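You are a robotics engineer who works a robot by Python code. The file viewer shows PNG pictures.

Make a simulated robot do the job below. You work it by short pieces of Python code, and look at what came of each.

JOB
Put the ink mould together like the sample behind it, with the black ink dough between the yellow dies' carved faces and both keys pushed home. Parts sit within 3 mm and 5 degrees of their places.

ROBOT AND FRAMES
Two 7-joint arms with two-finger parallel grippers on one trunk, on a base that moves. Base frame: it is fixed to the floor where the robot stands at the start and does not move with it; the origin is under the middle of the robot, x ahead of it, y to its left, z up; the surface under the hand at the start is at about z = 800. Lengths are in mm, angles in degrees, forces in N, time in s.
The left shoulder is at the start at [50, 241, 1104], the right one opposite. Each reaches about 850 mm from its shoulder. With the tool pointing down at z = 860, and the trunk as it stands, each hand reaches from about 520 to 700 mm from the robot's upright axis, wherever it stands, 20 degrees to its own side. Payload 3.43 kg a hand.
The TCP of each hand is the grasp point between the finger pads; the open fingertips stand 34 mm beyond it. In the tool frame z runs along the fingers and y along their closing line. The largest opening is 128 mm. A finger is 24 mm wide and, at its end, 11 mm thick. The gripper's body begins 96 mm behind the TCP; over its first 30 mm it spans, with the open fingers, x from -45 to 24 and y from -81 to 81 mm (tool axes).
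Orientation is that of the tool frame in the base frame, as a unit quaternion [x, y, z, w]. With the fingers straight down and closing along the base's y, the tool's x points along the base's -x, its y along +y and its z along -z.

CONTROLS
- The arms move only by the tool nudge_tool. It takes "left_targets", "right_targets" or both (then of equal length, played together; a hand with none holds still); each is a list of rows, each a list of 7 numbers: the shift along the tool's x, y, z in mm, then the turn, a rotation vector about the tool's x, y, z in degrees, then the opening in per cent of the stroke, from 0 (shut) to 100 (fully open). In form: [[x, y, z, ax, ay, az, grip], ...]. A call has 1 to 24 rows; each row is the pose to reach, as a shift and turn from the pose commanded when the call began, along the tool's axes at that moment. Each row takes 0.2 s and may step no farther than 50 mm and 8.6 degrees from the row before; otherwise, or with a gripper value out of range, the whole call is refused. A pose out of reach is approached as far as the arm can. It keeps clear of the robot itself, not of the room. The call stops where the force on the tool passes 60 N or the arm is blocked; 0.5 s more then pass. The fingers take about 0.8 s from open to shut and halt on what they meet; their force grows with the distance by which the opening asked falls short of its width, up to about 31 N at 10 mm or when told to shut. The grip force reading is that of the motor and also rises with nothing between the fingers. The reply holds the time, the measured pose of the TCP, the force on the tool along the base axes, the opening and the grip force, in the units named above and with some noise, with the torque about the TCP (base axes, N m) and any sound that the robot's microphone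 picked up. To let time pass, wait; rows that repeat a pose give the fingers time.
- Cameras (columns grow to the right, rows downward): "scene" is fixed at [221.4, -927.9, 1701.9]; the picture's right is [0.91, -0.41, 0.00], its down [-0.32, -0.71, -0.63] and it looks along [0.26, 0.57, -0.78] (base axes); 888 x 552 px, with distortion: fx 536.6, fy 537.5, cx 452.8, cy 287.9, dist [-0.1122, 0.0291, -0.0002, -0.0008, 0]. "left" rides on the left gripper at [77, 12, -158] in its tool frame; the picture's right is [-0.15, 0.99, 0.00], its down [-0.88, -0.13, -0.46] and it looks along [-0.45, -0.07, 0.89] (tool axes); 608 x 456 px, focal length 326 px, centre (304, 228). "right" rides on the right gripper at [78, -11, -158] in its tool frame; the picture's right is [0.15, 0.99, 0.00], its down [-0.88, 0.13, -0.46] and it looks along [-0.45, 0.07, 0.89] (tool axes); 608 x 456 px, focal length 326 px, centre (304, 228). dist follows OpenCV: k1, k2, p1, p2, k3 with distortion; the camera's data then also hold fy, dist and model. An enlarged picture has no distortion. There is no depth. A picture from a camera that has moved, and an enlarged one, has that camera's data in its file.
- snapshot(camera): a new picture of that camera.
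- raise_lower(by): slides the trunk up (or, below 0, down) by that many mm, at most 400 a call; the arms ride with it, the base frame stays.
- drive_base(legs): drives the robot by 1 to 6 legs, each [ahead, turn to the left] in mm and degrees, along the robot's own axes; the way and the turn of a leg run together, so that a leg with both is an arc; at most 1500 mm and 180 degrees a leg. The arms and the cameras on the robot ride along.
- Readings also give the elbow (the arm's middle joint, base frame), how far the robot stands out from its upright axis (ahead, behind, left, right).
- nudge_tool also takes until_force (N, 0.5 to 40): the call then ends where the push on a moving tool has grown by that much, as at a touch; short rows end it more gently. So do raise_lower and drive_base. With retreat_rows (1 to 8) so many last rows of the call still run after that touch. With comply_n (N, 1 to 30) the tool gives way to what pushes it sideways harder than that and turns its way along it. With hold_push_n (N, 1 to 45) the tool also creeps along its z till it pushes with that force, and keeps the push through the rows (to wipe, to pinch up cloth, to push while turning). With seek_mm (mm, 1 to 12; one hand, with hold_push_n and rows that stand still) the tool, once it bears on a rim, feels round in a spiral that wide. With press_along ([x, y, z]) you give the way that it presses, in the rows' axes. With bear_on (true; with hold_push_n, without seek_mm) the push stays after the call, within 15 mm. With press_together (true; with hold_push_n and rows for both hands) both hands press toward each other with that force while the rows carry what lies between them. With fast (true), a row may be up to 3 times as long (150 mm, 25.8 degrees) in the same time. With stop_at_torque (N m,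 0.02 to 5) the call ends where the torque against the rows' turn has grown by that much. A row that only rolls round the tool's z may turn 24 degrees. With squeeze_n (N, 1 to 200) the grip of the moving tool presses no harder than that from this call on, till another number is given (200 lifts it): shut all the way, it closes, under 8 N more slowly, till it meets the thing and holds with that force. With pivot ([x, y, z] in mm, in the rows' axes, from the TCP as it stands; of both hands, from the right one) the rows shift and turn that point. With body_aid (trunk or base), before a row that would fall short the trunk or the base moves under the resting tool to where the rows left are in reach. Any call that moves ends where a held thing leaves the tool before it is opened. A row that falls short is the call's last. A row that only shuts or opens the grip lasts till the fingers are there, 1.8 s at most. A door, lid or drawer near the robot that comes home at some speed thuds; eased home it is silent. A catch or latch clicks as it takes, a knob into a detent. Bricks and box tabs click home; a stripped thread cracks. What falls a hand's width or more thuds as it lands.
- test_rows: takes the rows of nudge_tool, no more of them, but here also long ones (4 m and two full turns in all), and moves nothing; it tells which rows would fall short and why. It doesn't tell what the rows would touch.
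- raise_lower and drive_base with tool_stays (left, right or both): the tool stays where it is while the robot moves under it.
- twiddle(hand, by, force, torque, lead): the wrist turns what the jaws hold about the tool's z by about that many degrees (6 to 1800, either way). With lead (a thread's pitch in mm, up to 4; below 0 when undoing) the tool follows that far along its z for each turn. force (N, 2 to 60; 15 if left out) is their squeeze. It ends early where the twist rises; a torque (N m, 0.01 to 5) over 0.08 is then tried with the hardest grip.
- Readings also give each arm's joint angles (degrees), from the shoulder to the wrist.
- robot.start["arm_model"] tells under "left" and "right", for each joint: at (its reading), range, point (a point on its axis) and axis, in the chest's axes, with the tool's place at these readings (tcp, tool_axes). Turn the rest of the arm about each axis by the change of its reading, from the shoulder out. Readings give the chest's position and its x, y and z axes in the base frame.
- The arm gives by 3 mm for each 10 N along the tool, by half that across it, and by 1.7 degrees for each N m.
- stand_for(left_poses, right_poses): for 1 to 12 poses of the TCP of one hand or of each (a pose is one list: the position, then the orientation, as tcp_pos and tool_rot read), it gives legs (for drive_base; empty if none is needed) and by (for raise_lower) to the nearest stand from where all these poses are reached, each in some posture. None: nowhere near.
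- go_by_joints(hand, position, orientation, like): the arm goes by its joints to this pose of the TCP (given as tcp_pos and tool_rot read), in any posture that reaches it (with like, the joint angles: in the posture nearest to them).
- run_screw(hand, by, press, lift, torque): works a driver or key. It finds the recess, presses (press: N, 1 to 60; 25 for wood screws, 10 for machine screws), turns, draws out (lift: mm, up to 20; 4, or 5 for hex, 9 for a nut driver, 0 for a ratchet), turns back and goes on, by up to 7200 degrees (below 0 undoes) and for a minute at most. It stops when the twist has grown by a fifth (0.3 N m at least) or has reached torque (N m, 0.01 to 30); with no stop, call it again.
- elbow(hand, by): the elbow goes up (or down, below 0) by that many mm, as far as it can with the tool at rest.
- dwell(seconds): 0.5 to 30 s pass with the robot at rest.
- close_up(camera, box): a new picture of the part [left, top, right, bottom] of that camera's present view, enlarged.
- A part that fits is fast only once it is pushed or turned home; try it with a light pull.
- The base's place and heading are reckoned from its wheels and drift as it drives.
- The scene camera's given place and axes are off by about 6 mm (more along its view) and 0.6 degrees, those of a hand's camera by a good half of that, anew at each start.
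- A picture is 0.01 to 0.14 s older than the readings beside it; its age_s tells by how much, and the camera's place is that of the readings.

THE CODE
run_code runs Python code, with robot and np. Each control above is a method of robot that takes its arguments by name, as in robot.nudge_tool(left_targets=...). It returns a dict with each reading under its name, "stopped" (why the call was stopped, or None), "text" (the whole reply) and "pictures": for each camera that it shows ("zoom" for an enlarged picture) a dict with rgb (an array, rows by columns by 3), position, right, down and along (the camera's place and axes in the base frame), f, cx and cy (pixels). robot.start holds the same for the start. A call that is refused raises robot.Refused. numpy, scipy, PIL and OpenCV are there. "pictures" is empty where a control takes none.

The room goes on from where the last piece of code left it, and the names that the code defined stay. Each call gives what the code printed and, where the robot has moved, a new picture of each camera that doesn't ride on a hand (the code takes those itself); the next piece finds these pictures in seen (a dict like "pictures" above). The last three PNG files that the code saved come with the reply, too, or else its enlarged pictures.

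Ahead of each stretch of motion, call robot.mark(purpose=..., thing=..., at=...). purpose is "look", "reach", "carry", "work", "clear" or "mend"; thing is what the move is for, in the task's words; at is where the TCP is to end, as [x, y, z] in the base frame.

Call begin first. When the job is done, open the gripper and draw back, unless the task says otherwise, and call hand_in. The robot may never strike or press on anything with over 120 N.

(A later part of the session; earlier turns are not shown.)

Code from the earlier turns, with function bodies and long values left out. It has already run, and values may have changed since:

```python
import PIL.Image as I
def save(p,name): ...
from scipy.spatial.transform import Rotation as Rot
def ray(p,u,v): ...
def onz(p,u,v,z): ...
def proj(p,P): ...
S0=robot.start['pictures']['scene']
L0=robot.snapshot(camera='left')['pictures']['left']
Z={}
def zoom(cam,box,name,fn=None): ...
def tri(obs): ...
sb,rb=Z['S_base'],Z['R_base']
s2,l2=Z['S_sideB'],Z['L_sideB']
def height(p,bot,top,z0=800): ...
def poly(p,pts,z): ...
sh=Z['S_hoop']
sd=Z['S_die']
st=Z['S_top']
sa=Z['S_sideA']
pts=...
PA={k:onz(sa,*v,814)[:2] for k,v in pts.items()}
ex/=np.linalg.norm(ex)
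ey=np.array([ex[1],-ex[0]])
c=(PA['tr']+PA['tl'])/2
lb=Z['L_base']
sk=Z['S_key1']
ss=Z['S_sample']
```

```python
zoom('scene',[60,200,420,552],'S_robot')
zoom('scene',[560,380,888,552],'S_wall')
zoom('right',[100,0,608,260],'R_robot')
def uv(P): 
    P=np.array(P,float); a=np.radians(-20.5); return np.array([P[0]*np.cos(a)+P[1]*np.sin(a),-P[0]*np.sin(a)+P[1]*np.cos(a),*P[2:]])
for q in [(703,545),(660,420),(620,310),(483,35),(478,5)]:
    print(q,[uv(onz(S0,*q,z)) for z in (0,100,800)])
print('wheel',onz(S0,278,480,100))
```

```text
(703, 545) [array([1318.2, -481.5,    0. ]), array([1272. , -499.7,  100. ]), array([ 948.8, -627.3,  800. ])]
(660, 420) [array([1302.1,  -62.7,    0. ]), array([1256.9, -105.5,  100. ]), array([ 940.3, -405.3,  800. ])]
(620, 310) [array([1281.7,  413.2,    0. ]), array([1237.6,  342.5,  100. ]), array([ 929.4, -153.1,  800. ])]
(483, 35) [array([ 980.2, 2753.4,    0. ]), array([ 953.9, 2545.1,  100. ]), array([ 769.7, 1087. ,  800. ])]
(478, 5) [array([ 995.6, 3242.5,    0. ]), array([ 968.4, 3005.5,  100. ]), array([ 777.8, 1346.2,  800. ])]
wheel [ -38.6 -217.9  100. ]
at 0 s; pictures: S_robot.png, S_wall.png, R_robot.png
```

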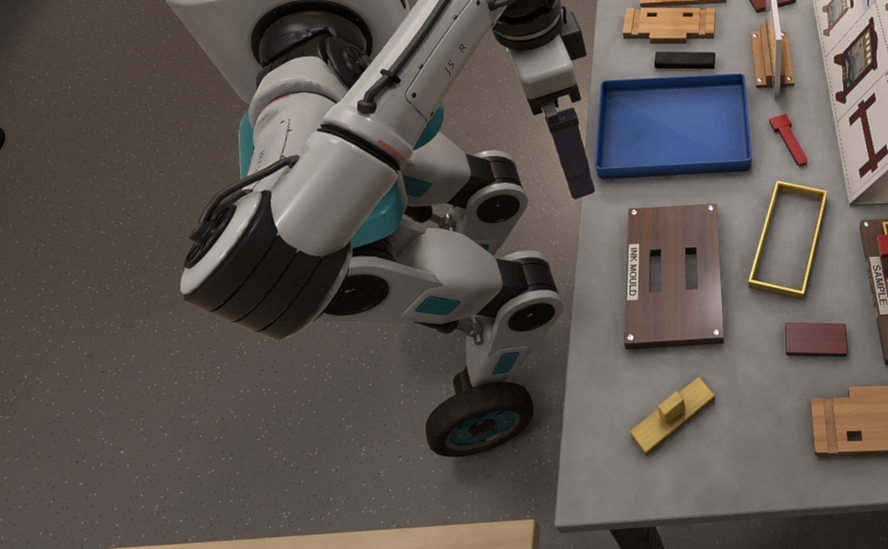

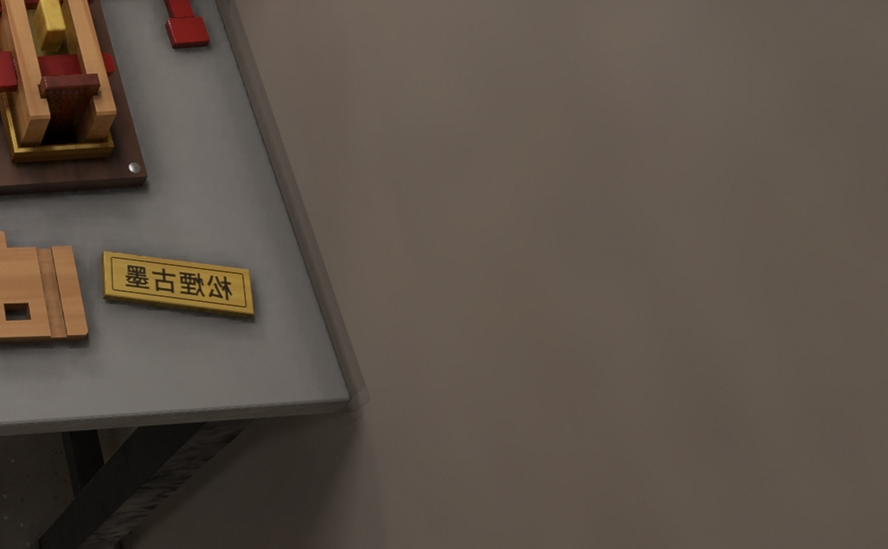

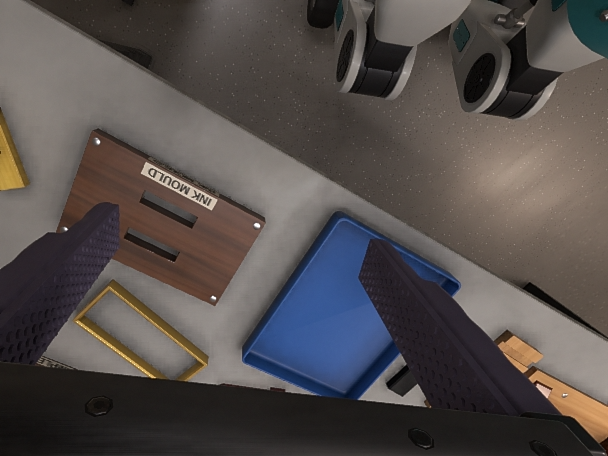

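```python
rr=Z['R_robot'];sr=Z['S_robot'];sw=Z['S_wall']
for q in [(527,284),(608,330),(150,52),(105,45)]:
    print(q,[uv(onz(rr,*q,z)) for z in (0,100,400,700)])
print('knee R',tri([(rr,347,52),(sr,532,314)]),'knee L',tri([(rr,481,78),(sr,497,209)]))
print('other table',[uv(onz(sr,533,520,z)) for z in (750,800,900)],[uv(onz(sr,160,546,z)) for z in (750,800,900)])
print('table corner',uv(onz(sr,556,525,800)),uv(onz(sw,350,400,800)))
print('wall foot',uv(onz(sw,122,545,0)),uv(onz(sw,122,545,80)))
zoom('scene',[350,40,560,270],'S_screen')
zoom('left',[180,200,608,330],'L_far')
zoom('scene',[470,90,660,350],'S_card')
```

```text
(527, 284) [array([403.5, 930.6,   0. ]), array([395.1, 831.5, 100. ]), array([370.1, 534.1, 400. ]), array([345.1, 236.7, 700. ])]
(608, 330) [array([ 398.3, 1354.4,    0. ]), array([ 390.4, 1220.4,  100. ]), array([366.6, 818.6, 400. ]), array([342.9, 416.7, 700. ])]
(150, 52) [array([ 381. , -523.9,    0. ]), array([ 374.5, -503.5,  100. ]), array([ 355. , -442.4,  400. ]), array([ 335.6, -381.2,  700. ])]
(105, 45) [array([ 424.2, -636.7,    0. ]), array([ 414.1, -607. ,  100. ]), array([ 384. , -518.1,  400. ]), array([ 353.9, -429.1,  700. ])]
knee R (array([ 128. , -172.9,  354.3]), [np.float64(5.492200834929255), np.float64(5.492200834929266)]) knee L (array([123.3, 140.9, 281.7]), [np.float64(0.36755362594889535), np.float64(0.3675536259488806)])
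other table [array([ 313.6, -566.7,  750. ]), array([ 325.1, -578.6,  800. ]), array([ 348.1, -602.2,  900. ])] [array([ -93.7, -565.4,  750. ]), array([ -60.9, -577.2,  800. ]), array([   4.9, -601. ,  900. ])]
table corner [ 349.9 -585.1  800. ] [ 948.5 -588.7  800. ]
wall foot [ 994.7 -546.     0. ] [ 972.9 -557.5   80. ]
at 0 s; pictures: S_screen.png, L_far.png, S_card.png
```

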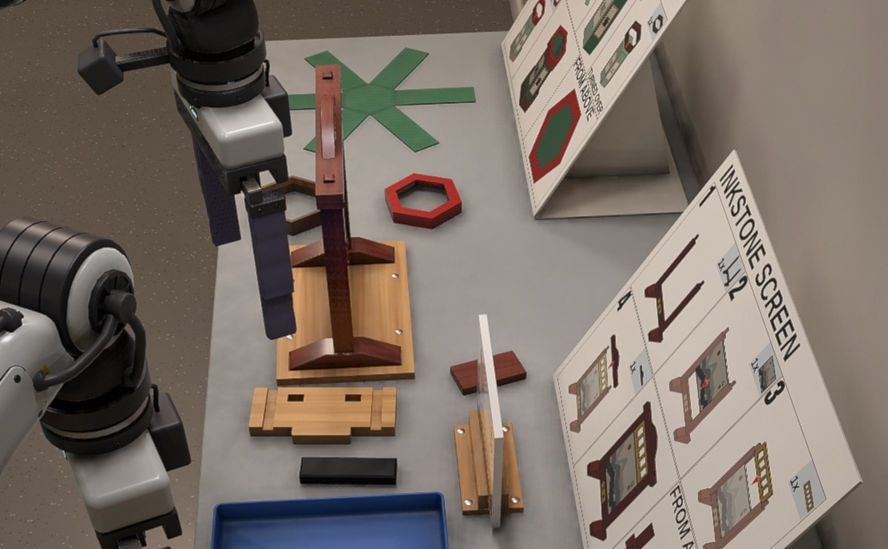

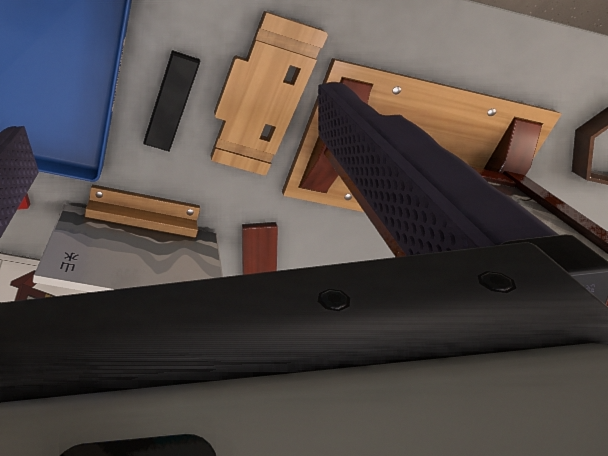

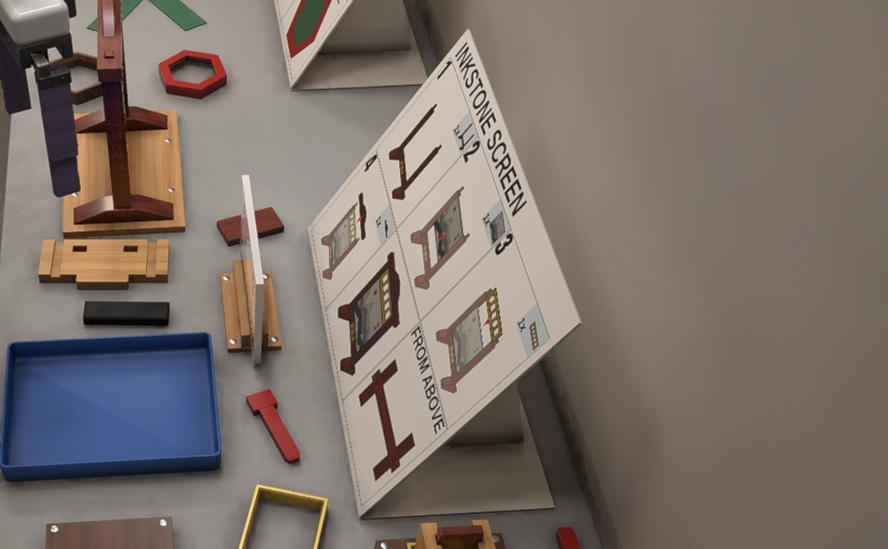

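```python
sc,sn,lf=Z['S_card'],Z['S_screen'],Z['L_far']
def onu(p,a,b,u):
    o,d=ray(p,a,b);o=uv(o);d=uv(d);return o+d*(u-o[0])/d[0]
def onv(p,a,b,v):
    o,d=ray(p,a,b);o=uv(o);d=uv(d);return o+d*(v-o[1])/d[1]
print('card foot',uv(onz(sc,361,517,800)),uv(onz(sc,308,232,800)),uv(onz(sc,553,508,800)))
v0=uv(onz(sc,361,517,800))[1];v1=uv(onz(sc,308,232,800))[1]
print('card top',onv(sc,581,322,v0),onv(sc,469,29,v1))
print('panel holder',[uv(onz(s2,*q,808)) for q in [(627,269),(775,263),(804,479),(648,487)]])
print('panel',onu(s2,724,530,625),onu(s2,730,302,625))
print('panel tri',uv(tri([(sn,494,437),(lf,35,276)])[0]))
for u in (610,620,630,640): print(u,onu(sn,494,437,u),onu(sn,479,315,u),onu(sn,493,527,u))
print('jig',[uv(onz(s2,*q,810)) for q in [(174,152),(526,136)]],[uv(onz(lf,*q,810)) for q in [(333,60),(285,194),(560,110)]])
print('sideB L',[uv(onz(l2,*q,814)) for q in [(365,28),(516,79),(366,430),(238,394),(295,143),(243,287)]])
print('sideB S',[uv(onz(s2,*q,814)) for q in [(103,274),(117,174),(480,173),(476,273)]])
print('post base',uv(onz(s2,319,84,835)),uv(onz(s2,372,82,835)))
for u in (470,480,490): print(u,onu(sn,316,195,u),onu(sn,316,66,u))
print('dough L',[uv(onz(l2,*q,814)) for q in [(138,130),(202,150),(128,372),(67,353)]])
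print('end2',[uv(onz(s2,*q,810)) for q in [(617,119),(778,79),(812,134),(649,176)]],[uv(onz(lf,*q,810)) for q in [(244,227),(277,226)]])
print('tray',[uv(onz(S0,*q,830)) for q in [(357,249),(455,246),(459,306),(353,311)]])
for n,q in dict(key2=(747,-618),key2tip=(776,-540),key1=(580,-278),key1tip=(577,-359),die=(622,-774.5),A=(497.8,-695.5),top=(278,-615),hoop=(504,-460.6),sample=(620.9,-593.4),mould=(344,-443)).items(): print(n,uv(q))
print('end1',[uv(onz(S0,*q,809)) for q in [(483.5,417),(524,417.5),(525,436),(483.5,435.5)]])
```

```text
card foot [ 724.4 -201.9  800. ] [724.7 213.1 800. ] [ 914.7 -204.3  800. ]
card top [ 872.2 -201.9 1064.2] [ 872.3  213.1 1066.9]
panel holder [array([612.3, 140.7, 808. ]), array([672.2, 140.1, 808. ]), array([670.8,  21.6, 808. ]), array([611.2,  21.6, 808. ])]
panel [625.  -99.  917.6] [ 625.   -85.9 1009.2]
panel tri [636.2   5.3 920.8]
610 [ 610.  -197.3 1119.7] [ 610.   -81.7 1128.7] [ 610.  -215.4 1050.1]
620 [ 620.  -120.7 1044.7] [ 620.     9.7 1054.9] [ 620.  -141.2  966.1]
630 [630.  -44.2 969.8] [630.  101.1 981.1] [630.  -67.  882.2]
640 [640.   32.3 894.8] [640.  192.5 907.3] [640.    7.2 798.3]
jig [array([429.2, 221.1, 810. ]), array([576. , 221.1, 810. ])] [array([421.4, 232.2, 810. ]), array([566.2, 233.8, 810. ]), array([420.4, 464.8, 810. ])]
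sideB L [array([393.8, 158.6, 814. ]), array([399., 217., 814.]), array([546.6, 206.5, 814. ]), array([541.9, 150.2, 814. ]), array([438. , 145.3, 814. ]), array([496.6, 140.6, 814. ])]
sideB S [array([402.3, 145.8, 814. ]), array([406.4, 204.7, 814. ]), array([555.6, 195.1, 814. ]), array([551.2, 136.2, 814. ])]
post base [491.3 230.5 835. ] [513.1 230.2 835. ]
470 [470.  628.4 762.3] [ 470.  1015.9  728.7]
480 [480.  400.6 913. ] [480.  725.9 884.8]
490 [ 490.   172.8 1063.8] [ 490.   436.  1040.9]
dough L [array([445.7,  87.6, 814. ]), array([447.9, 112.3, 814. ]), array([541.8, 104. , 814. ]), array([538.8,  78.3, 814. ])]
end2 [array([614.8, 229.1, 810. ]), array([685. , 249.9, 810. ]), array([695.5, 214.2, 810. ]), array([625.3, 193. , 810. ])] [array([615.6, 202.8, 810. ]), array([606.6, 237.9, 810. ])]
tray [array([375.2,  31.1, 830. ]), array([592.8,  25. , 830. ]), array([ 589.2, -141.3,  830. ]), array([ 374.6, -139.5,  830. ])]
key2 [ 916.1 -317.3]
key2tip [ 916. -234.]
key1 [640.6 -57.3]
key1tip [ 666.2 -134.2]
die [ 853.8 -507.6]
A [ 709.8 -477.1]
top [ 475.8 -478.7]
hoop [ 633.4 -254.9]
sample [ 789.4 -338.4]
mould [ 477.4 -294.5]
end1 [array([ 616. , -377.2,  809. ]), array([ 688.7, -383.5,  809. ]), array([ 685.4, -418.8,  809. ]), array([ 612.4, -412.4,  809. ])]
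at 0 s; pictures: none, as the robot has not moved
```

```python
def ony(p,a,b,y):
    o,d=ray(p,a,b);return o+d*(y-o[1])/d[1]
for q,p in [((405,205),sr),((443,118),sr),((222,190),S0),((205,150),S0)]:
    print(q,[ony(p,*q,y) for y in (-150,-100,0,100)])
pts=dict(tl=(365,28),tr=(238,394),top1=(516,79),top2=(366,430),h1=(423,159),h2=(451,166),h3=(434,209),h4=(407,202),k1=(363,304),k2=(389,311),k3=(374,348),k4=(348,341))
PA={k:onz(l2,*v,809)[:2] for k,v in pts.items()}
ex=PA['tr']-PA['tl'];ex/=np.linalg.norm(ex);ey=np.array([-ex[1],ex[0]]);c=(PA['tr']+PA['tl'])/2
for k,v in PA.items(): print(k,np.array([(v-c)@ex,(v-c)@ey]))
zoom('scene',[270,200,400,340],'S_rgrip')
zoom('scene',[290,30,440,190],'S_lgrip')
zoom('scene',[60,60,330,420],'S_trunk')
print(robot.stand_for(right_poses=[[747,-618,835,0,1,0,0],[345,-440,900,0,1,0,0]],left_poses=[[345,-440,900,0,1,0,0],[691,-22,835,0,1,0,0]]))
```

```text
(405, 205) [array([  35.2, -150. ,  751.2]), array([  23.2, -100. ,  690.1]), array([ -0.7,   0. , 567.9]), array([-24.7, 100. , 445.7])]
(443, 118) [array([ 134.2, -150. ,  900.2]), array([ 128.6, -100. ,  848.6]), array([117.4,   0. , 745.6]), array([106.2, 100. , 642.5])]
(222, 190) [array([ 149. , -150. , 1118.3]), array([ 144.3, -100. , 1080.8]), array([ 135. ,    0. , 1005.8]), array([125.7, 100. , 930.8])]
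(205, 150) [array([ 148.4, -150. , 1200.9]), array([ 143.7, -100. , 1168.7]), array([ 134.3,    0. , 1104.3]), array([ 124.9,  100. , 1039.9])]
tl [-75.  -0.]
tr [75.  0.]
top1 [-73.1  59.3]
top2 [76.6 57.2]
h1 [-36.7  37.5]
h2 [-37.1  48.7]
h3 [-19.9  48.8]
h4 [-19.7  37.8]
k1 [23.8 36.1]
k2 [23.9 47.2]
k3 [40.5 47.1]
k4 [40.5 35.8]
{'stopped': None, 'text': 'legs: None\nby: None', 'legs': None, 'by': None, 'pictures': {}}
at 0 s; pictures: scene, S_rgrip.png, S_lgrip.png, S_trunk.png
```

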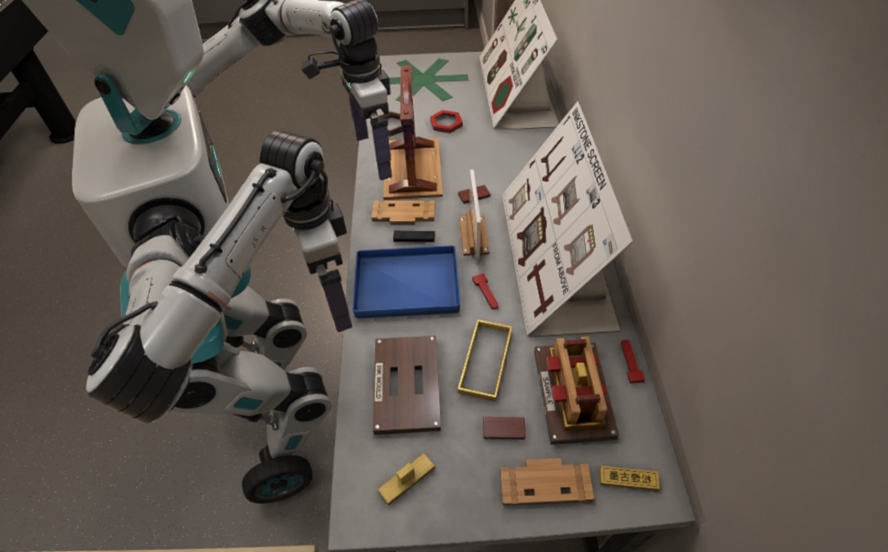

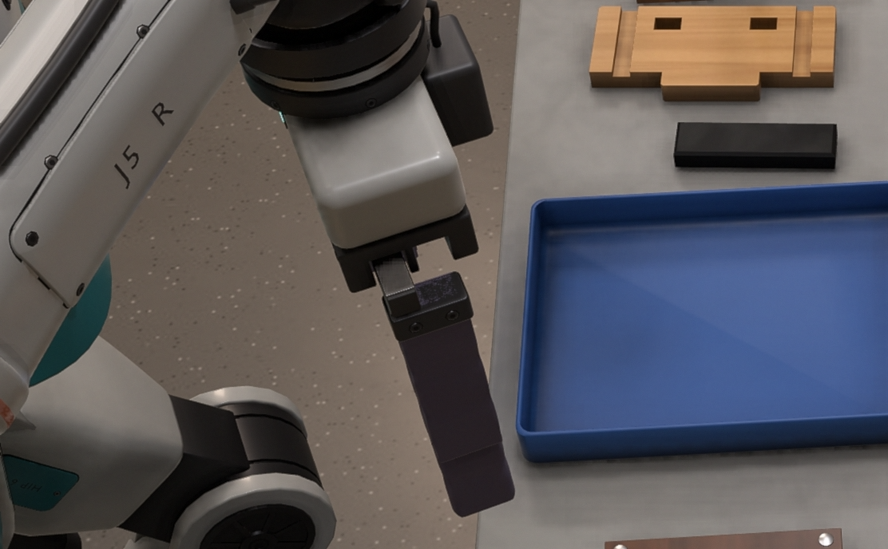

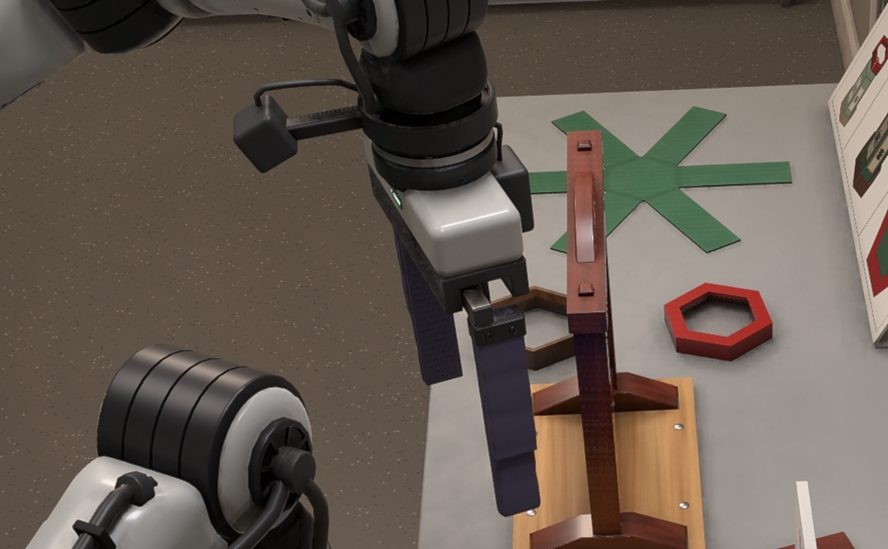

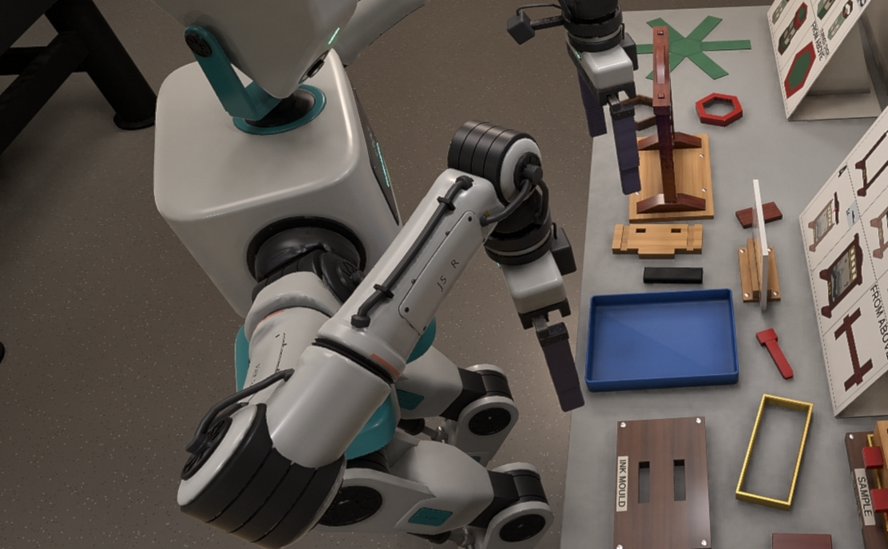

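```python
from scipy.optimize import least_squares
AM=robot.start['arm_model']
def rotv(a,t):
    a=np.asarray(a,float);K=np.array([[0,-a[2],a[1]],[a[2],0,-a[0]],[-a[1],a[0],0]]);return np.eye(3)+np.sin(t)*K+(1-np.cos(t))*K@K
_M={h:dict(at=np.array(AM[h]['at']),rg=np.array(AM[h]['range']),pt=np.array(AM[h]['point']),ax=np.array(AM[h]['axis'])/np.linalg.norm(AM[h]['axis'],axis=1)[:,None],tcp=np.array(AM[h]['tcp']),R=np.array(AM[h]['tool_axes']).T) for h in AM}
def fk(h,q):
    m=_M[h];R=np.eye(3);t=np.zeros(3);pts=[];axs=[]
    for i in range(7):
        pts.append(R@m['pt'][i]+t);axs.append(R@m['ax'][i])
        Ri=rotv(m['ax'][i],np.radians(q[i]-m['at'][i])); t=t+R@(m['pt'][i]-Ri@m['pt'][i]); R=R@Ri
    return R@m['tcp']+t,R@m['R'],np.array(pts),np.array(axs)
def ik(h,p,R,q0,it=60,marg=2):
    m=_M[h];q=np.array(q0,float);lo=m['rg'][:,0]+marg;hi=m['rg'][:,1]-marg
    for k in range(it):
        P,Rc,pts,axs=fk(h,q); e=np.r_[(p-P)/200,Rot.from_matrix(R@Rc.T).as_rotvec()]
        if np.linalg.norm(e)<2e-3: return q,True
        J=np.vstack([np.cross(axs,P-pts).T/200,axs.T]); W=np.ones(7)
        for _ in range(3):
            Jw=J*W; dq=np.degrees(W*(Jw.T@np.linalg.solve(Jw@Jw.T+1e-3*np.eye(6),e)))
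            bad=((q<=lo+1e-6)&(dq<0))|((q>=hi-1e-6)&(dq>0))
            if not bad.any():break
            W[bad]=0
        s=min(1,20/max(1e-9,np.abs(dq).max())); q=np.clip(q+dq*s,lo,hi)
    return q,False
TH=-20.5
RT=Rot.from_euler('z',TH,degrees=True).as_matrix()   # table axes -> base
def T2B(P): return RT@np.array(P,float)
def Rz(a): return Rot.from_euler('z',a,degrees=True).as_matrix()
def Ry(a): return Rot.from_euler('y',a,degrees=True).as_matrix()
def Rx(a): return Rot.from_euler('x',a,degrees=True).as_matrix()
RD=np.diag([-1.,1,-1])
def Rt(yaw,tilt=0,roll=0):  # table axes; yaw = direction of tool -x; tilt>0 points the fingers that way
    return Rz(yaw)@Ry(-tilt)@RD@Rx(roll)
def segd(a,b):  # clearance of arm link to chest box
    t=np.linspace(0,1,12)[:,None];P=a+(b-a)*t
    d=np.maximum(np.abs(P-np.array([10,0,-150]))-np.array([125,140,260]),0);return np.linalg.norm(d,axis=1).min()
rng=np.random.default_rng(0)
def sols(h,tip,R,stand,zc,n=14):
    u0,v0,th=stand;Q=Rz(-th);p=Q@(np.array(tip,float)-R[:,2]*34-np.array([u0,v0,zc]));Rl=Q@R;out=[]
    if np.linalg.norm(p-236*Rl[:,2]-_M[h]['pt'][1])>611: return out
    for k in range(n):
        q0=rng.uniform(_M[h]['rg'][:,0]*.8,_M[h]['rg'][:,1]*.8)
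        q,ok=ik(h,p,Rl,q0)
        if ok:
            P,_,pts,_=fk(h,q)
            c=min(segd(pts[2],pts[3]),segd(pts[3],pts[5]),segd(pts[5],P))
            if c>45: out.append((q,pts[3],c))
    return out
targets=[('right','die',(854,-508,801),Rt(-11,15)),('right','die mould',(477,-294,819),Rt(90,15)),('right','key2',(916,-275,801),Rt(0,22)),
('right','A',(660,-505,801),Rt(-2)),('right','top',(476,-479,820),Rt(36)),('right','mould90',(477,-294,850),Rt(90)),('right','mould0',(477,-294,850),Rt(0)),('right','key in',(400,-324,856),Rt(0)),('right','hoop',(633,-255,801),Rt(72)),
('right','end1',(650,-398,801),Rt(-5)),('right','end1b',(650,-398,801),Rt(175)),('right','endplace',(477,-345,885),Rt(90,70)),('right','key1',(641,-57,801),Rt(108)),('left','key1',(641,-57,801),Rt(-72)),
('left','B',(425,185,801),Rt(-4)),('left','dough',(494,95,801),Rt(-5)),('left','end2',(625,218,801),Rt(16)),('left','mould-90',(477,-294,850),Rt(-90)),('left','endplace',(477,-243,885),Rt(-90,70)),('left','key in',(400,-264,856),Rt(0))]
import time;t0=time.time()
for stand,zc in [((170,-200,0),1104),((170,-200,0),1225)]:
    print(stand,zc)
    for h,n,tip,R in targets:
        s=sols(h,tip,R,stand,zc); print('  ',h,n,len(s), *(max(s,key=lambda x:x[2])[:2] if s else ()))
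print(time.time()-t0)
```

```text
(170, -200, 0) 1104
   right die 7 [  75.8   28.2  -65.9   50.3 -118.1   81.8 -150.3] [ 325.2 -371.8  -60.9]
   right die mould 5 [ 72.   48.  -76.7 135.2  82.6 -83.3  -4.8] [ 262.4 -458.5  -64.2]
   right key2 0
   right A 8 [ 69.6  52.3 -67.6  93.8  78.1 -96.7  40.4] [ 244.1 -475.1  -63.9]
   right top 6 [  90.5   75.   -94.   137.4  -92.4   87.6 -153.6] [ 149.6 -535.4   -0.3]
   right mould90 2 [ 108.1   31.7 -104.1  129.5   99.3  -77.     4.8] [ 311.9 -387.6   80.4]
   right mould0 3 [102.6  32.7 -98.8 129.5 -83.   81.8 -84.5] [ 315.7 -391.9   56.5]
   right key in 0
   right hoop 3 [ 91.5  20.3 -97.8  91.5  91.2 -82.6  -0.9] [ 347.6 -330.     5. ]
   right end1 4 [  88.5   41.8  -93.9   97.2  -91.7   85.3 -119.5] [ 294.2 -433.    -7.7]
   right end1b 4 [ 90.7  41.7 -96.8  97.2 -90.3  83.6  60.5] [ 294.7 -432.5    0.6]
   right endplace 9 [ -37.   118.5   -5.8  122.9 -162.   -47.7 -140.8] [ 153.9 -514.5  104.9]
   right key1 6 [  77.9  -18.9  -76.2   49.4 -110.4   95.6  137.9] [ 331.6 -122.5  -55.6]
   left key1 7 [ 78.   34.  -80.   97.2  80.5 -94.4 -10. ] [312.9 397.9 -52.5]
   left B 10 [ 74.5 102.  -84.3 138.7  85.  -81.4  33.3] [  7.2 548.4  14. ]
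   left dough 6 [  69.5   75.1  -75.1  132.8  -97.2   89.8 -128. ] [143.9 535.7 -29.7]
   left end2 8 [ 103.1   68.5 -112.8   94.5   94.   -79.2   40.7] [178.9 522.9  22.1]
   left mould-90 4 [ 83.9  -4.2 -82.2 100.   85.4 -99.1  13.4] [356.3 198.8 -30. ]
   left endplace 5 [  93.9   52.4 -123.8  131.3   10.1    8.2   57.5] [252.4 476.7   2.8]
   left key in 3 [ 87.3  -2.9 -84.1 116.5 -89.7  96.6 -60.7] [358.4 205.8 -12.4]
(170, -200, 0) 1225
   right die 9 [ 70.4  23.1 -78.9  37.2  69.6 -64.1  27. ] [ 327.1 -345.   -94.4]
   right die mould 11 [ 54.5  47.2 -83.4 127.7  61.9 -74.1 -11.1] [ 234.6 -455.3 -128.7]
   right key2 0
   right A 10 [ 76.3  50.1 -98.2  86.8  81.9 -70.9  40.7] [ 257.2 -466.4  -53.3]
   right top 5 [  81.3   69.7 -111.3  130.5   67.6  -70.2   29.3] [ 172.6 -525.4  -26. ]
   right mould90 4 [  40.9   27.6  -62.9  125.7 -126.6  112.3  170. ] [ 242.2 -369.  -207.8]
   right mould0 4 [  63.5   33.1  -85.7  125.7 -114.    94.3  -89.2] [ 292.7 -394.  -119.2]
   right key in 4 [  40.2   36.1  -70.5  142.  -125.7  111.   -88. ] [ 223.9 -408.6 -195.5]
   right hoop 6 [  56.4   16.5  -71.5   84.5 -122.7   93.6  169.6] [ 305.5 -311.  -162.3]
   right end1 8 [  67.1   38.8  -85.5   90.3 -108.    80.3 -122.7] [ 284.8 -419.8  -97.3]
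   right end1b 8 [  74.4   38.7  -95.9   90.3 -102.6   74.6   58.9] [ 294.4 -419.6  -70.2]
   right endplace 12 [ 33.5  76.4 -75.6 108.2 -24.7  47.2  62.2] [ 104.9 -537.9  -73.7]
   right key1 0
   left key1 7 [  65.6   31.7  -83.9   90.2 -110.8   83.2  166.7] [ 300.5  387.  -111.6]
   left B 10 [  -3.2   94.5  -35.7  130.  -113.8   58.  -138.4] [ 66.9 551.   11.7]
   left dough 5 [  39.2   68.8  -65.6  124.6 -117.5   80.4 -130.7] [137.9 523.6 -94.7]
   left end2 7 [  95.8   61.  -127.5   87.6   94.9  -57.8   40.3] [214.7 504.4   4.5]
   left mould-90 6 [  70.4   -3.   -92.3   96.8 -109.5   91.1 -170. ] [ 340.4  204.8 -104. ]
   left endplace 10 [ 32.1  50.4 -73.3 115.8 -68.1  26.2 106.4] [ 167.6  467.8 -176.8]
   left key in 5 [  51.9   -1.1  -83.7  113.5   56.  -109.6  106.4] [ 295.   215.2 -189.1]
15.376158475875854
at 0 s; pictures: none, as the robot has not moved
```

```python
print(robot.start['left_tcp_pos'],robot.start['left_tool_rot'],robot.start['right_tcp_pos'],robot.start['right_tool_rot'])
def pose(r,h): return np.array(r[h+'_tcp_pos'],float),Rot.from_quat(r[h+'_tool_rot']).as_matrix()
def intool(p,P,R):
    q=dict(p);q['position']=R.T@(np.array(p['position'])-P)
    for k in('right','down','along'): q[k]=R.T@np.array(p[k])
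    return q
PL,RL=pose(robot.start,'left');PR,RR=pose(robot.start,'right')
np.set_printoptions(precision=4)
for h,(P,R) in dict(left=(PL,RL),right=(PR,RR)).items():
    for k in range(4):
        r=robot.snapshot(camera=h);p=r['pictures'][h]; print(h,p['position'],p['right'],p['along'])
    t=intool(p,P,R);print(t['position'],t['right'],t['down'],t['along'])
print(r['text'],r.keys())
np.set_printoptions(precision=1)
tl=intool(L0,PL,RL)
print('rail',onz(tl,45,331,-96),onz(tl,0,375,-96),onz(tl,570,278,-96),onz(tl,608,300,-96))
g=intool(Z['S_rgrip'],PR,RR)
def onx(p,a,b,x):
    o,d=ray(p,a,b);return o+d*(x-o[0])/d[0]
for q in [(452,515),(515,498),(398,340),(473,317),(385,300),(463,272),(352,293),(479,252),(335,245),(465,205)]: print(q,ony(g,*q,-75),ony(g,*q,-55))
zoom('left',[20,170,240,340],'L_f1');zoom('left',[390,140,608,320],'L_f2');zoom('right',[0,150,220,340],'R_f1');zoom('right',[385,180,608,370],'R_f2')
```

```text
[434.9, -68.5, 1080.5] [-0.002, 1.0, 0.0, -0.001] [264.5, -352.4, 1059.3] [0.0, 1.0, 0.0, -0.001]
left [ 357.3  -58.6 1238.9] [ 0.1439  0.9896 -0.0013] [ 0.4494 -0.0665 -0.8909]
left [ 357.3  -58.6 1238.9] [ 0.1439  0.9896 -0.0013] [ 0.4494 -0.0665 -0.8909]
left [ 357.3  -58.6 1238.9] [ 0.1439  0.9896 -0.0013] [ 0.4494 -0.0665 -0.8909]
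left [ 357.3  -58.6 1238.9] [ 0.1439  0.9896 -0.0013] [ 0.4494 -0.0665 -0.8909]
[  77.8764   10.211  -158.2445] [-0.1479  0.989   0.001 ] [-0.8803 -0.1311 -0.4561] [-0.4509 -0.0683  0.89  ]
right [ 186.3 -364.1 1217. ] [-0.144   0.9895  0.0005] [ 0.452   0.0662 -0.8895]
right [ 186.3 -364.1 1217. ] [-0.144   0.9895  0.0005] [ 0.452   0.0662 -0.8895]
right [ 186.3 -364.1 1217. ] [-0.144   0.9895  0.0005] [ 0.452   0.0662 -0.8895]
right [ 186.3 -364.1 1217. ] [-0.144   0.9895  0.0005] [ 0.452   0.0662 -0.8895]
[  78.5152  -11.7    -157.5433] [ 0.144   0.9895 -0.0002] [-0.8794  0.1278 -0.4587] [-0.4538  0.0662  0.8886]
taken dict_keys(['stopped', 'text', 'taken', 'pictures'])
rail [ 26.8 -64.7 -96. ] [ 13.2 -85.5 -96. ] [ 24.3  64.8 -96. ] [ 16.1  75.3 -96. ]
(452, 515) [ 15.3 -75.   48.4] [ 14.1 -55.   76. ]
(515, 498) [-10.5 -75.   51.8] [-12.7 -55.   79.6]
(398, 340) [ 15.8 -75.  -63.3] [ 14.7 -55.  -40.1]
(473, 317) [-11.9 -75.  -62.4] [-14.1 -55.  -39.2]
(385, 300) [ 16.2 -75.  -85.7] [ 15.  -55.  -63.4]
(463, 272) [-12.3 -75.  -87.1] [-14.6 -55.  -64.9]
(352, 293) [ 26.1 -75.  -94.3] [ 25.4 -55.  -72.4]
(479, 252) [-19.4 -75.  -94.4] [-21.9 -55.  -72.5]
(335, 245) [  26.6  -75.  -119.5] [ 25.9 -55.  -98.6]
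(465, 205) [ -18.5  -75.  -119.1] [-21.  -55.  -98.2]
at 0 s; pictures: L_f2.png, R_f1.png, R_f2.png
```

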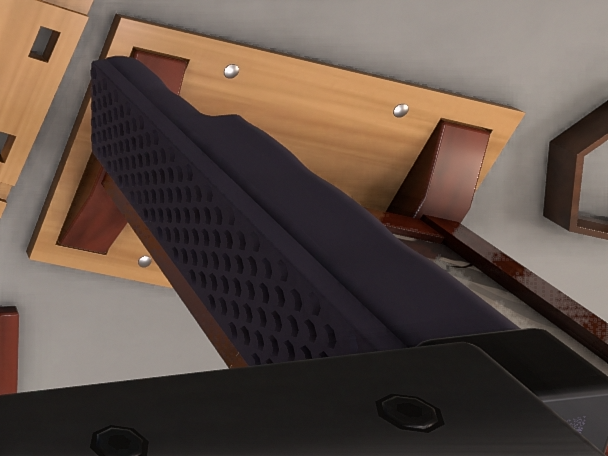

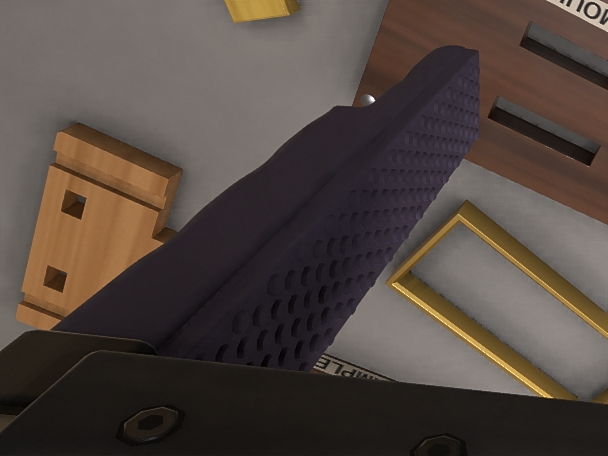

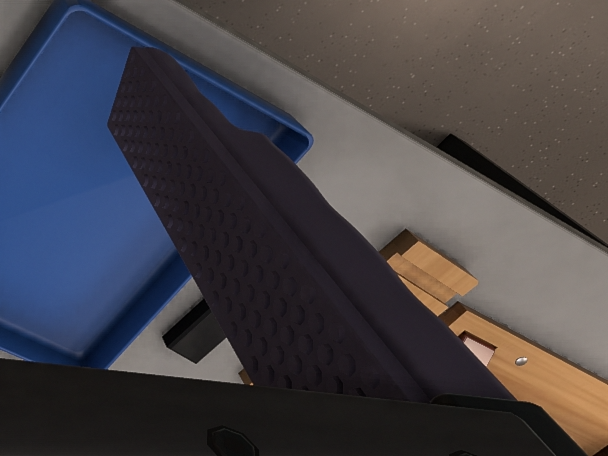

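```python
tR1=intool(Z['R_f1'],PR,RR);tR2=intool(Z['R_f2'],PR,RR)
print('R',onz(tR1,479,52,34),onz(tR1,479,140,34),onz(tR2,131,46,34),onz(tR2,107,123,34))
tL2=intool(Z['L_f2'],PL,RL)
print('L',onz(tL2,91,64,34),onz(tL2,91,150,34))
zoom('left',[150,175,250,250],'L_t1');zoom('left',[370,145,470,220],'L_t2');zoom('right',[150,150,250,225],'R_t1');zoom('right',[370,180,470,255],'R_t2')
def gam(p,g=0.55): return (255*(p['rgb']/255.)**g).astype('uint8')
I.fromarray(np.vstack([np.hstack([gam(Z['L_t1']),gam(Z['L_t2'])]),np.hstack([gam(Z['R_t1']),gam(Z['R_t2'])])])).save('m.png')
import os
for f in ['L_t1','L_t2','R_t1','R_t2']: os.remove(f+'.png')
```

```text
R [  9.7 -65.8  34. ] [-14.9 -65.8  34. ] [10.6 65.6 34. ] [-12.6  65.6  34. ]
L [13.7 61.4 34. ] [-8.6 61.2 34. ]
at 0 s; pictures: m.png
```

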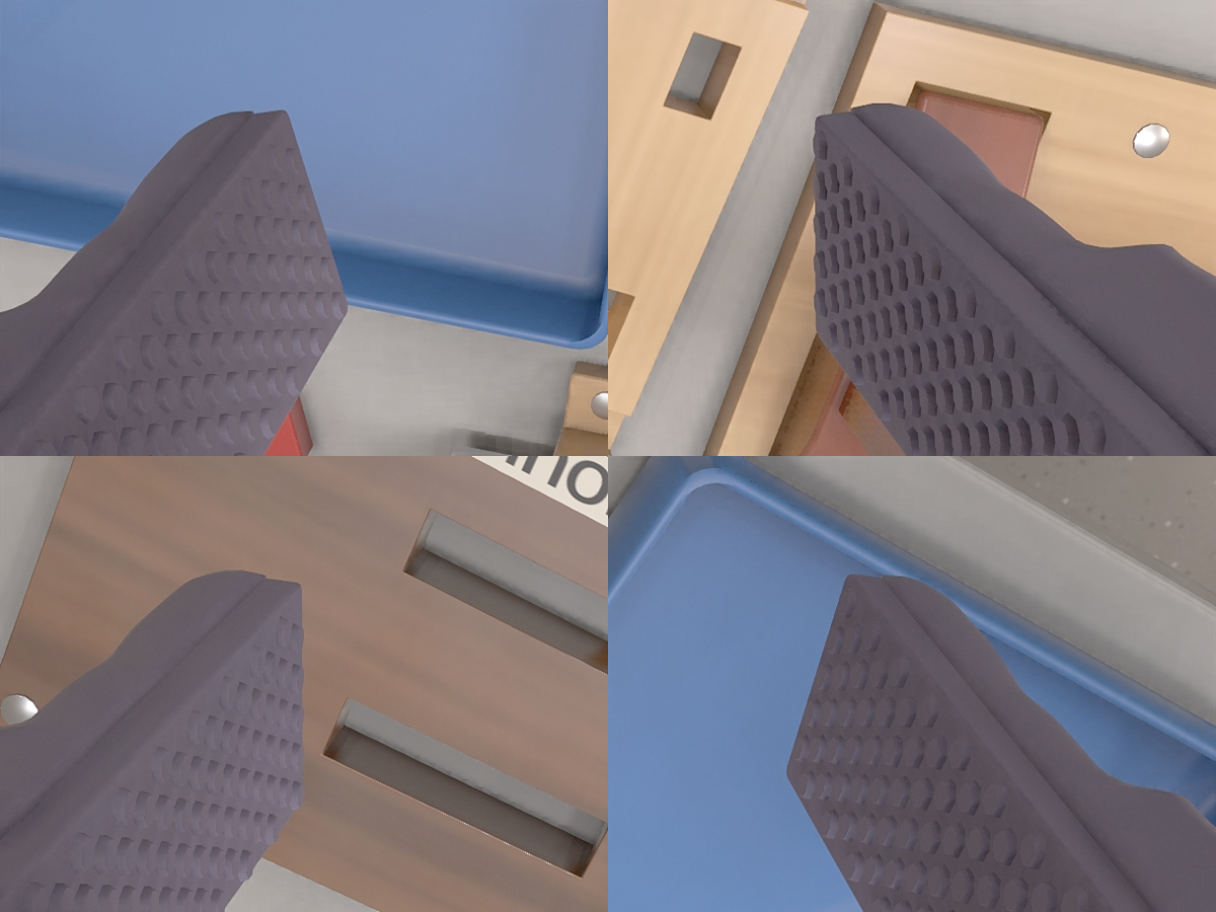

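```python
FT={'left':[(Z['L_t1'],286,111),(Z['L_t1'],347,313),(Z['L_t2'],209,117),(Z['L_t2'],209,333)],'right':[(Z['R_t1'],301,127),(Z['R_t1'],302,346),(Z['R_t2'],240,120),(Z['R_t2'],179,317)]}
np.set_printoptions(precision=2)
for h,(P,R) in dict(left=(PL,RL),right=(PR,RR)).items():
    for p,a,b in FT[h]: print(h,onz(intool(p,P,R),a,b,34))
np.set_printoptions(precision=1)
from scipy.spatial.transform import Slerp
ST={'r':robot.start}; LOG=[]
def upd(r):
    if 'left_tcp_pos' in r: ST['r']=r; LOG.append({k:v for k,v in r.items() if k not in('pictures','text')})
    return r
def cur(h):   # measured pose in table axes
    P,R=pose(ST['r'],h); return RT.T@P,RT.T@R
def show(r=None,hs=('left','right')):
    r=r or ST['r']
    print('t',r['time'],'stopped',r['stopped'],'base',uv(r['robot x, y, heading'][:2]),round(r['robot x, y, heading'][2]-TH,1),'chest z',r['chest position'][2])
    for h in hs:
        P,R=pose(r,h);P=RT.T@P;R=RT.T@R
        print(' ',h,'tcp',P,'tip',P+34*R[:,2],'z',np.round(R[:,2],3).tolist(),'y',np.round(R[:,1],3).tolist(),'F',RT.T@np.array(r[h+'_wrist_force']),'M',np.round(RT.T@np.array(r[h+'_moment']),2).tolist(),'w',r[h+'_grip_width'],r[h+'_grip_force'],'q',r[h+'_joint angles'],'elbow',uv(r[h+'_elbow']))
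    for l in r['text'].split('\n'):
        k=l.split(':')[0]
        if k not in r or k in ('sound','heard'): print('  >',l)
def curve(ways,n,blend=0.12):
    # ways: [(tip, R, width)], dense smooth path with rounded corners; eased in and out
    d=[max(np.linalg.norm(b[0]-a[0]),np.degrees(Rot.from_matrix(b[1]@a[1].T).magnitude())*5.5,1e-3) for a,b in zip(ways[:-1],ways[1:])]
    s=np.r_[0,np.cumsum(d)];s/=s[-1];N=400;t=np.linspace(0,1,N)
    P=np.stack([np.interp(t,s,[w[0][i] for w in ways]) for i in range(3)],1)
    Q=Slerp(s,Rot.from_matrix([w[1] for w in ways]))(t).as_quat()
    for i in range(1,N):
        if Q[i]@Q[i-1]<0:Q[i]*=-1
    G=np.interp(t,s,[w[2] for w in ways])
    k=int(N*blend/2)
    if k>0 and len(ways)>2:
        def sm(A):
            B=np.vstack([2*A[0]-A[k:0:-1],A,2*A[-1]-A[-2:-k-2:-1]]);return np.stack([np.convolve(B[:,i],np.ones(2*k+1)/(2*k+1),'valid') for i in range(A.shape[1])],1)
        P=sm(P);Q=sm(Q)
    w=np.array([min(1,(i+1)/2.5,(n-i)/3.5) for i in range(n)]) if n>2 else np.ones(n)
    tt=np.cumsum(w)/w.sum()
    f=lambda A:np.stack([np.interp(tt,t,A[:,i]) for i in range(A.shape[1])],1)
    return list(zip(f(P),Rot.from_quat(f(Q)).as_matrix(),np.interp(tt,t,G)))
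def rows_of(path,P0,R0):
    return [[*map(float,R0.T@(tip-34*R[:,2]-P0)),*map(float,np.degrees(Rot.from_matrix(R0.T@R).as_rotvec())),float(np.clip(g/1.28,0,100))] for tip,R,g in path]
def okrows(rows,dmax,amax):
    p=np.zeros(3);R=Rot.identity()
    for r in rows:
        Rn=Rot.from_rotvec(np.radians(r[3:6]))
        if np.linalg.norm(np.array(r[:3])-p)>dmax or np.degrees((Rn*R.inv()).magnitude())>amax: return False
        p=np.array(r[:3]);R=Rn
    return True
GW={'left':128.,'right':128.}
def plan(dmax=42,amax=8.2,blend=0.12,nmin=1,**kw):
    for n in range(nmin,80):
        out={};paths={}
        for h,ws in kw.items():
            P0,R0=cur(h);W=[(P0+34*R0[:,2],R0,GW[h])]
            for w in ws: W.append((np.array(w[0],float),W[-1][1] if len(w)<2 or w[1] is None else w[1],W[-1][2] if len(w)<3 else w[2]))
            paths[h]=curve(W,n,blend);out[h]=rows_of(paths[h],P0,R0)
        if all(okrows(v,dmax,amax) for v in out.values()): return out,paths
OB=dict(table=(350,948,-588,1300,760,800),wall=(965,1100,-2000,2000,0,2500),screen=(482,518,222,470,800,1065),panel=(632,650,0,178,800,922),holder=(606,674,18,148,800,835),tray=(370,595,-143,35,800,833),sample=(755,832,-420,-258,800,895),samplebase=(728,851,-437,-240,800,820),jig=(418,578,221,467,800,815),feet=(432,565,228,262,800,838),mould=(416,539,-393,-195,800,818))
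def handpts(w):
    g=lambda xs,ys,zs:np.array([(x,y,z) for x in xs for y in ys for z in zs],float)
    o={}
    o['finger']=np.vstack([g((-12,12),(s*w/2,s*(w/2+t)),zs) for s in(-1,1) for t,zs in((11,(34,22,10)),(17,(8,-10,-30,-50,-70,-96)))])
    o['body']=np.vstack([g((-22,0,24),(-65,-32,0,32,65),(-96,-120,-150)),g((-45,),(-30,0,30),(-115,-140,-170))])
    o['cam']=g((60,80,100),(-30,0,30),(-150,-170,-195))
    o['wrist']=np.array([(48*np.cos(a),48*np.sin(a),z) for a in np.arange(0,6.28,.785) for z in(-170,-205,-236,-280)])
    return o
def dist_ob(P,skip=()):
    res={}
    for n,b in OB.items():
        if n in skip: continue
        lo=np.array(b[::2]);hi=np.array(b[1::2]);d=np.maximum(lo-P,P-hi)
        res[n]=np.where((d>0).any(1),np.linalg.norm(np.maximum(d,0),axis=1),d.max(1)).min()
    a=np.array([724,800.]);e=np.array([148,266.]);t=np.clip(((P[:,[0,2]]-a)@e)/(e@e),0,1)
    dv=np.maximum(np.maximum(-204-P[:,1],P[:,1]-215),0)
    res['card']=np.hypot(np.linalg.norm(P[:,[0,2]]-a-t[:,None]*e,axis=1),dv).min()
    return res
def clear(paths,lim=25,skip=()):
    for h,path in paths.items():
        best={}
        for i,(tip,R,g) in enumerate(path):
            for part,X in handpts(g).items():
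                for n,d in dist_ob(tip-34*R[:,2]+X@R.T,skip).items():
                    if d<lim and d<best.get((part,n),(1e9,))[0]: best[(part,n)]=(round(float(d),1),i)
        print(h,len(path),'rows; near:',best)
def test(rows):
    r=robot.test_rows(**{h+'_targets':v for h,v in rows.items()});print(r['text']);return r
def run(rows,**kw):
    r=upd(robot.nudge_tool(**{h+'_targets':v for h,v in rows.items()},**kw))
    for h,v in rows.items(): GW[h]=v[-1][6]*1.28
    return r
def mark(purpose,thing,tip,R=RD): robot.mark(purpose=purpose,thing=thing,at=[float(x) for x in T2B(np.array(tip,float)-34*R[:,2])])
# emulate the near stand for the right arm: targets expressed for the present stand
def emu(tip,R,stand):
    u0,v0,th=stand;Q=Rz(20.5-th);return Q@(np.array(tip,float)-[u0,v0,0])+[uv([-2.9,.6])[0],uv([-2.9,.6])[1],0],Q@R
for stand in [(180,-200,0),(180,-200,6),(180,-215,10)]:
  for tilt in (10,14,18,22):
    P0,R0=cur('right');a=emu((916,-281,802),Rt(0,tilt),stand);b=emu((850,-330,950),Rt(0,tilt),stand)
    rows=rows_of([(*b,104),(*a,104)],P0,R0);print(stand,tilt,robot.test_rows(right_targets=rows)['text'][:300].replace('\n',' | '))
```

```text
left [ 14.69 -67.49  34.  ]
left [ -8.95 -67.85  34.  ]
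left [14.27 61.69 34.  ]
left [-9.   61.49 34.  ]
right [ 10.18 -65.82  34.  ]
right [-13.87 -65.75  34.  ]
right [10.26 65.82 34.  ]
right [-13.22  65.97  34.  ]
(180, -200, 0) 10 right hand would fall short: row 1, 2 (row 1: joint 1, 2 at its end (1 is at the shoulder); short by 129.0 mm and 3.0 degrees; no clear posture reaches the last pose from here; it does with the base 100.0 mm ahead and 0.0 to the left; it does with the tool turned by [0.0, -30.0, 0.0] degrees about t
(180, -200, 0) 14 right hand would fall short: row 1, 2 (row 1: joint 1, 2 at its end (1 is at the shoulder); short by 117.0 mm and 4.0 degrees; no clear posture reaches the last pose from here; it does with the base 100.0 mm ahead and 0.0 to the left; it does with the tool turned by [21.0, -21.0, 5.0] degrees about 
(180, -200, 0) 18 right hand would fall short: row 1, 2 (row 1: joint 1, 2 at its end (1 is at the shoulder); short by 104.0 mm and 4.0 degrees; no clear posture reaches the last pose from here; it does with the base 100.0 mm ahead and 0.0 to the left; it does with the tool turned by [20.0, -21.0, 7.0] degrees about 
(180, -200, 0) 22 right hand would fall short: row 1, 2 (row 1: joint 1, 2 at its end (1 is at the shoulder); short by 92.0 mm and 4.0 degrees; no clear posture reaches the last pose from here; it does with the base 300.0 mm ahead and 0.0 to the left; it does with the tool turned by [10.0, -11.0, 4.0] degrees about t
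(180, -200, 6) 10 right hand would fall short: row 1, 2 (row 1: joint 1, 2 at its end (1 is at the shoulder); short by 71.0 mm and 2.0 degrees; no clear posture reaches the last pose from here; it does with the base 100.0 mm ahead and 0.0 to the left; it does with the tool turned by [19.0, -23.0, 4.0] degrees about t
(180, -200, 6) 14 right hand would fall short: row 1, 2 (row 1: joint 1, 2 at its end (1 is at the shoulder); short by 56.0 mm and 2.0 degrees; the last pose is in reach with the trunk moved by -50.0 mm; with body_aid the robot looks for a place from which the rows are in reach)
(180, -200, 6) 18 right hand would fall short: row 1, 2 (row 1: joint 1, 2 at its end (1 is at the shoulder); short by 43.0 mm and 2.0 degrees; another posture of the arm reaches the last pose; with body_aid the robot looks for a place from which the rows are in reach)
(180, -200, 6) 22 right hand would fall short: row 1, 2 (row 1: joint 1, 2 at its end (1 is at the shoulder); short by 28.0 mm and 1.0 degrees; another posture of the arm reaches the last pose; with body_aid the robot looks for a place from which the rows are in reach)
(180, -215, 10) 10 right hand would fall short: row 1, 2 (row 1: joint 1, 2 at its end (1 is at the shoulder); short by 42.0 mm and 1.0 degrees; no clear posture reaches the last pose from here; it does with the base 100.0 mm ahead and 0.0 to the left; it does with the tool turned by [8.0, -12.0, 2.0] degrees about th
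(180, -215, 10) 14 right hand would fall short: row 1, 2 (row 1: joint 1, 2 at its end (1 is at the shoulder); short by 27.0 mm and 1.0 degrees; another posture of the arm reaches the last pose; with body_aid the robot looks for a place from which the rows are in reach)
(180, -215, 10) 18 right hand would fall short: row 1, 2 (row 1: joint 1, 2 at its end (1 is at the shoulder); short by 12.0 mm and 0.0 degrees; another posture of the arm reaches the last pose; with body_aid the robot looks for a place from which the rows are in reach)
(180, -215, 10) 22 right hand would fall short: row 2 (row 2: joint 1, 2 at its end (1 is at the shoulder); short by 165.0 mm and 0.0 degrees; another posture of the arm reaches the last pose; with body_aid the robot looks for a place from which the rows are in reach)
at 0 s; pictures: scene
```

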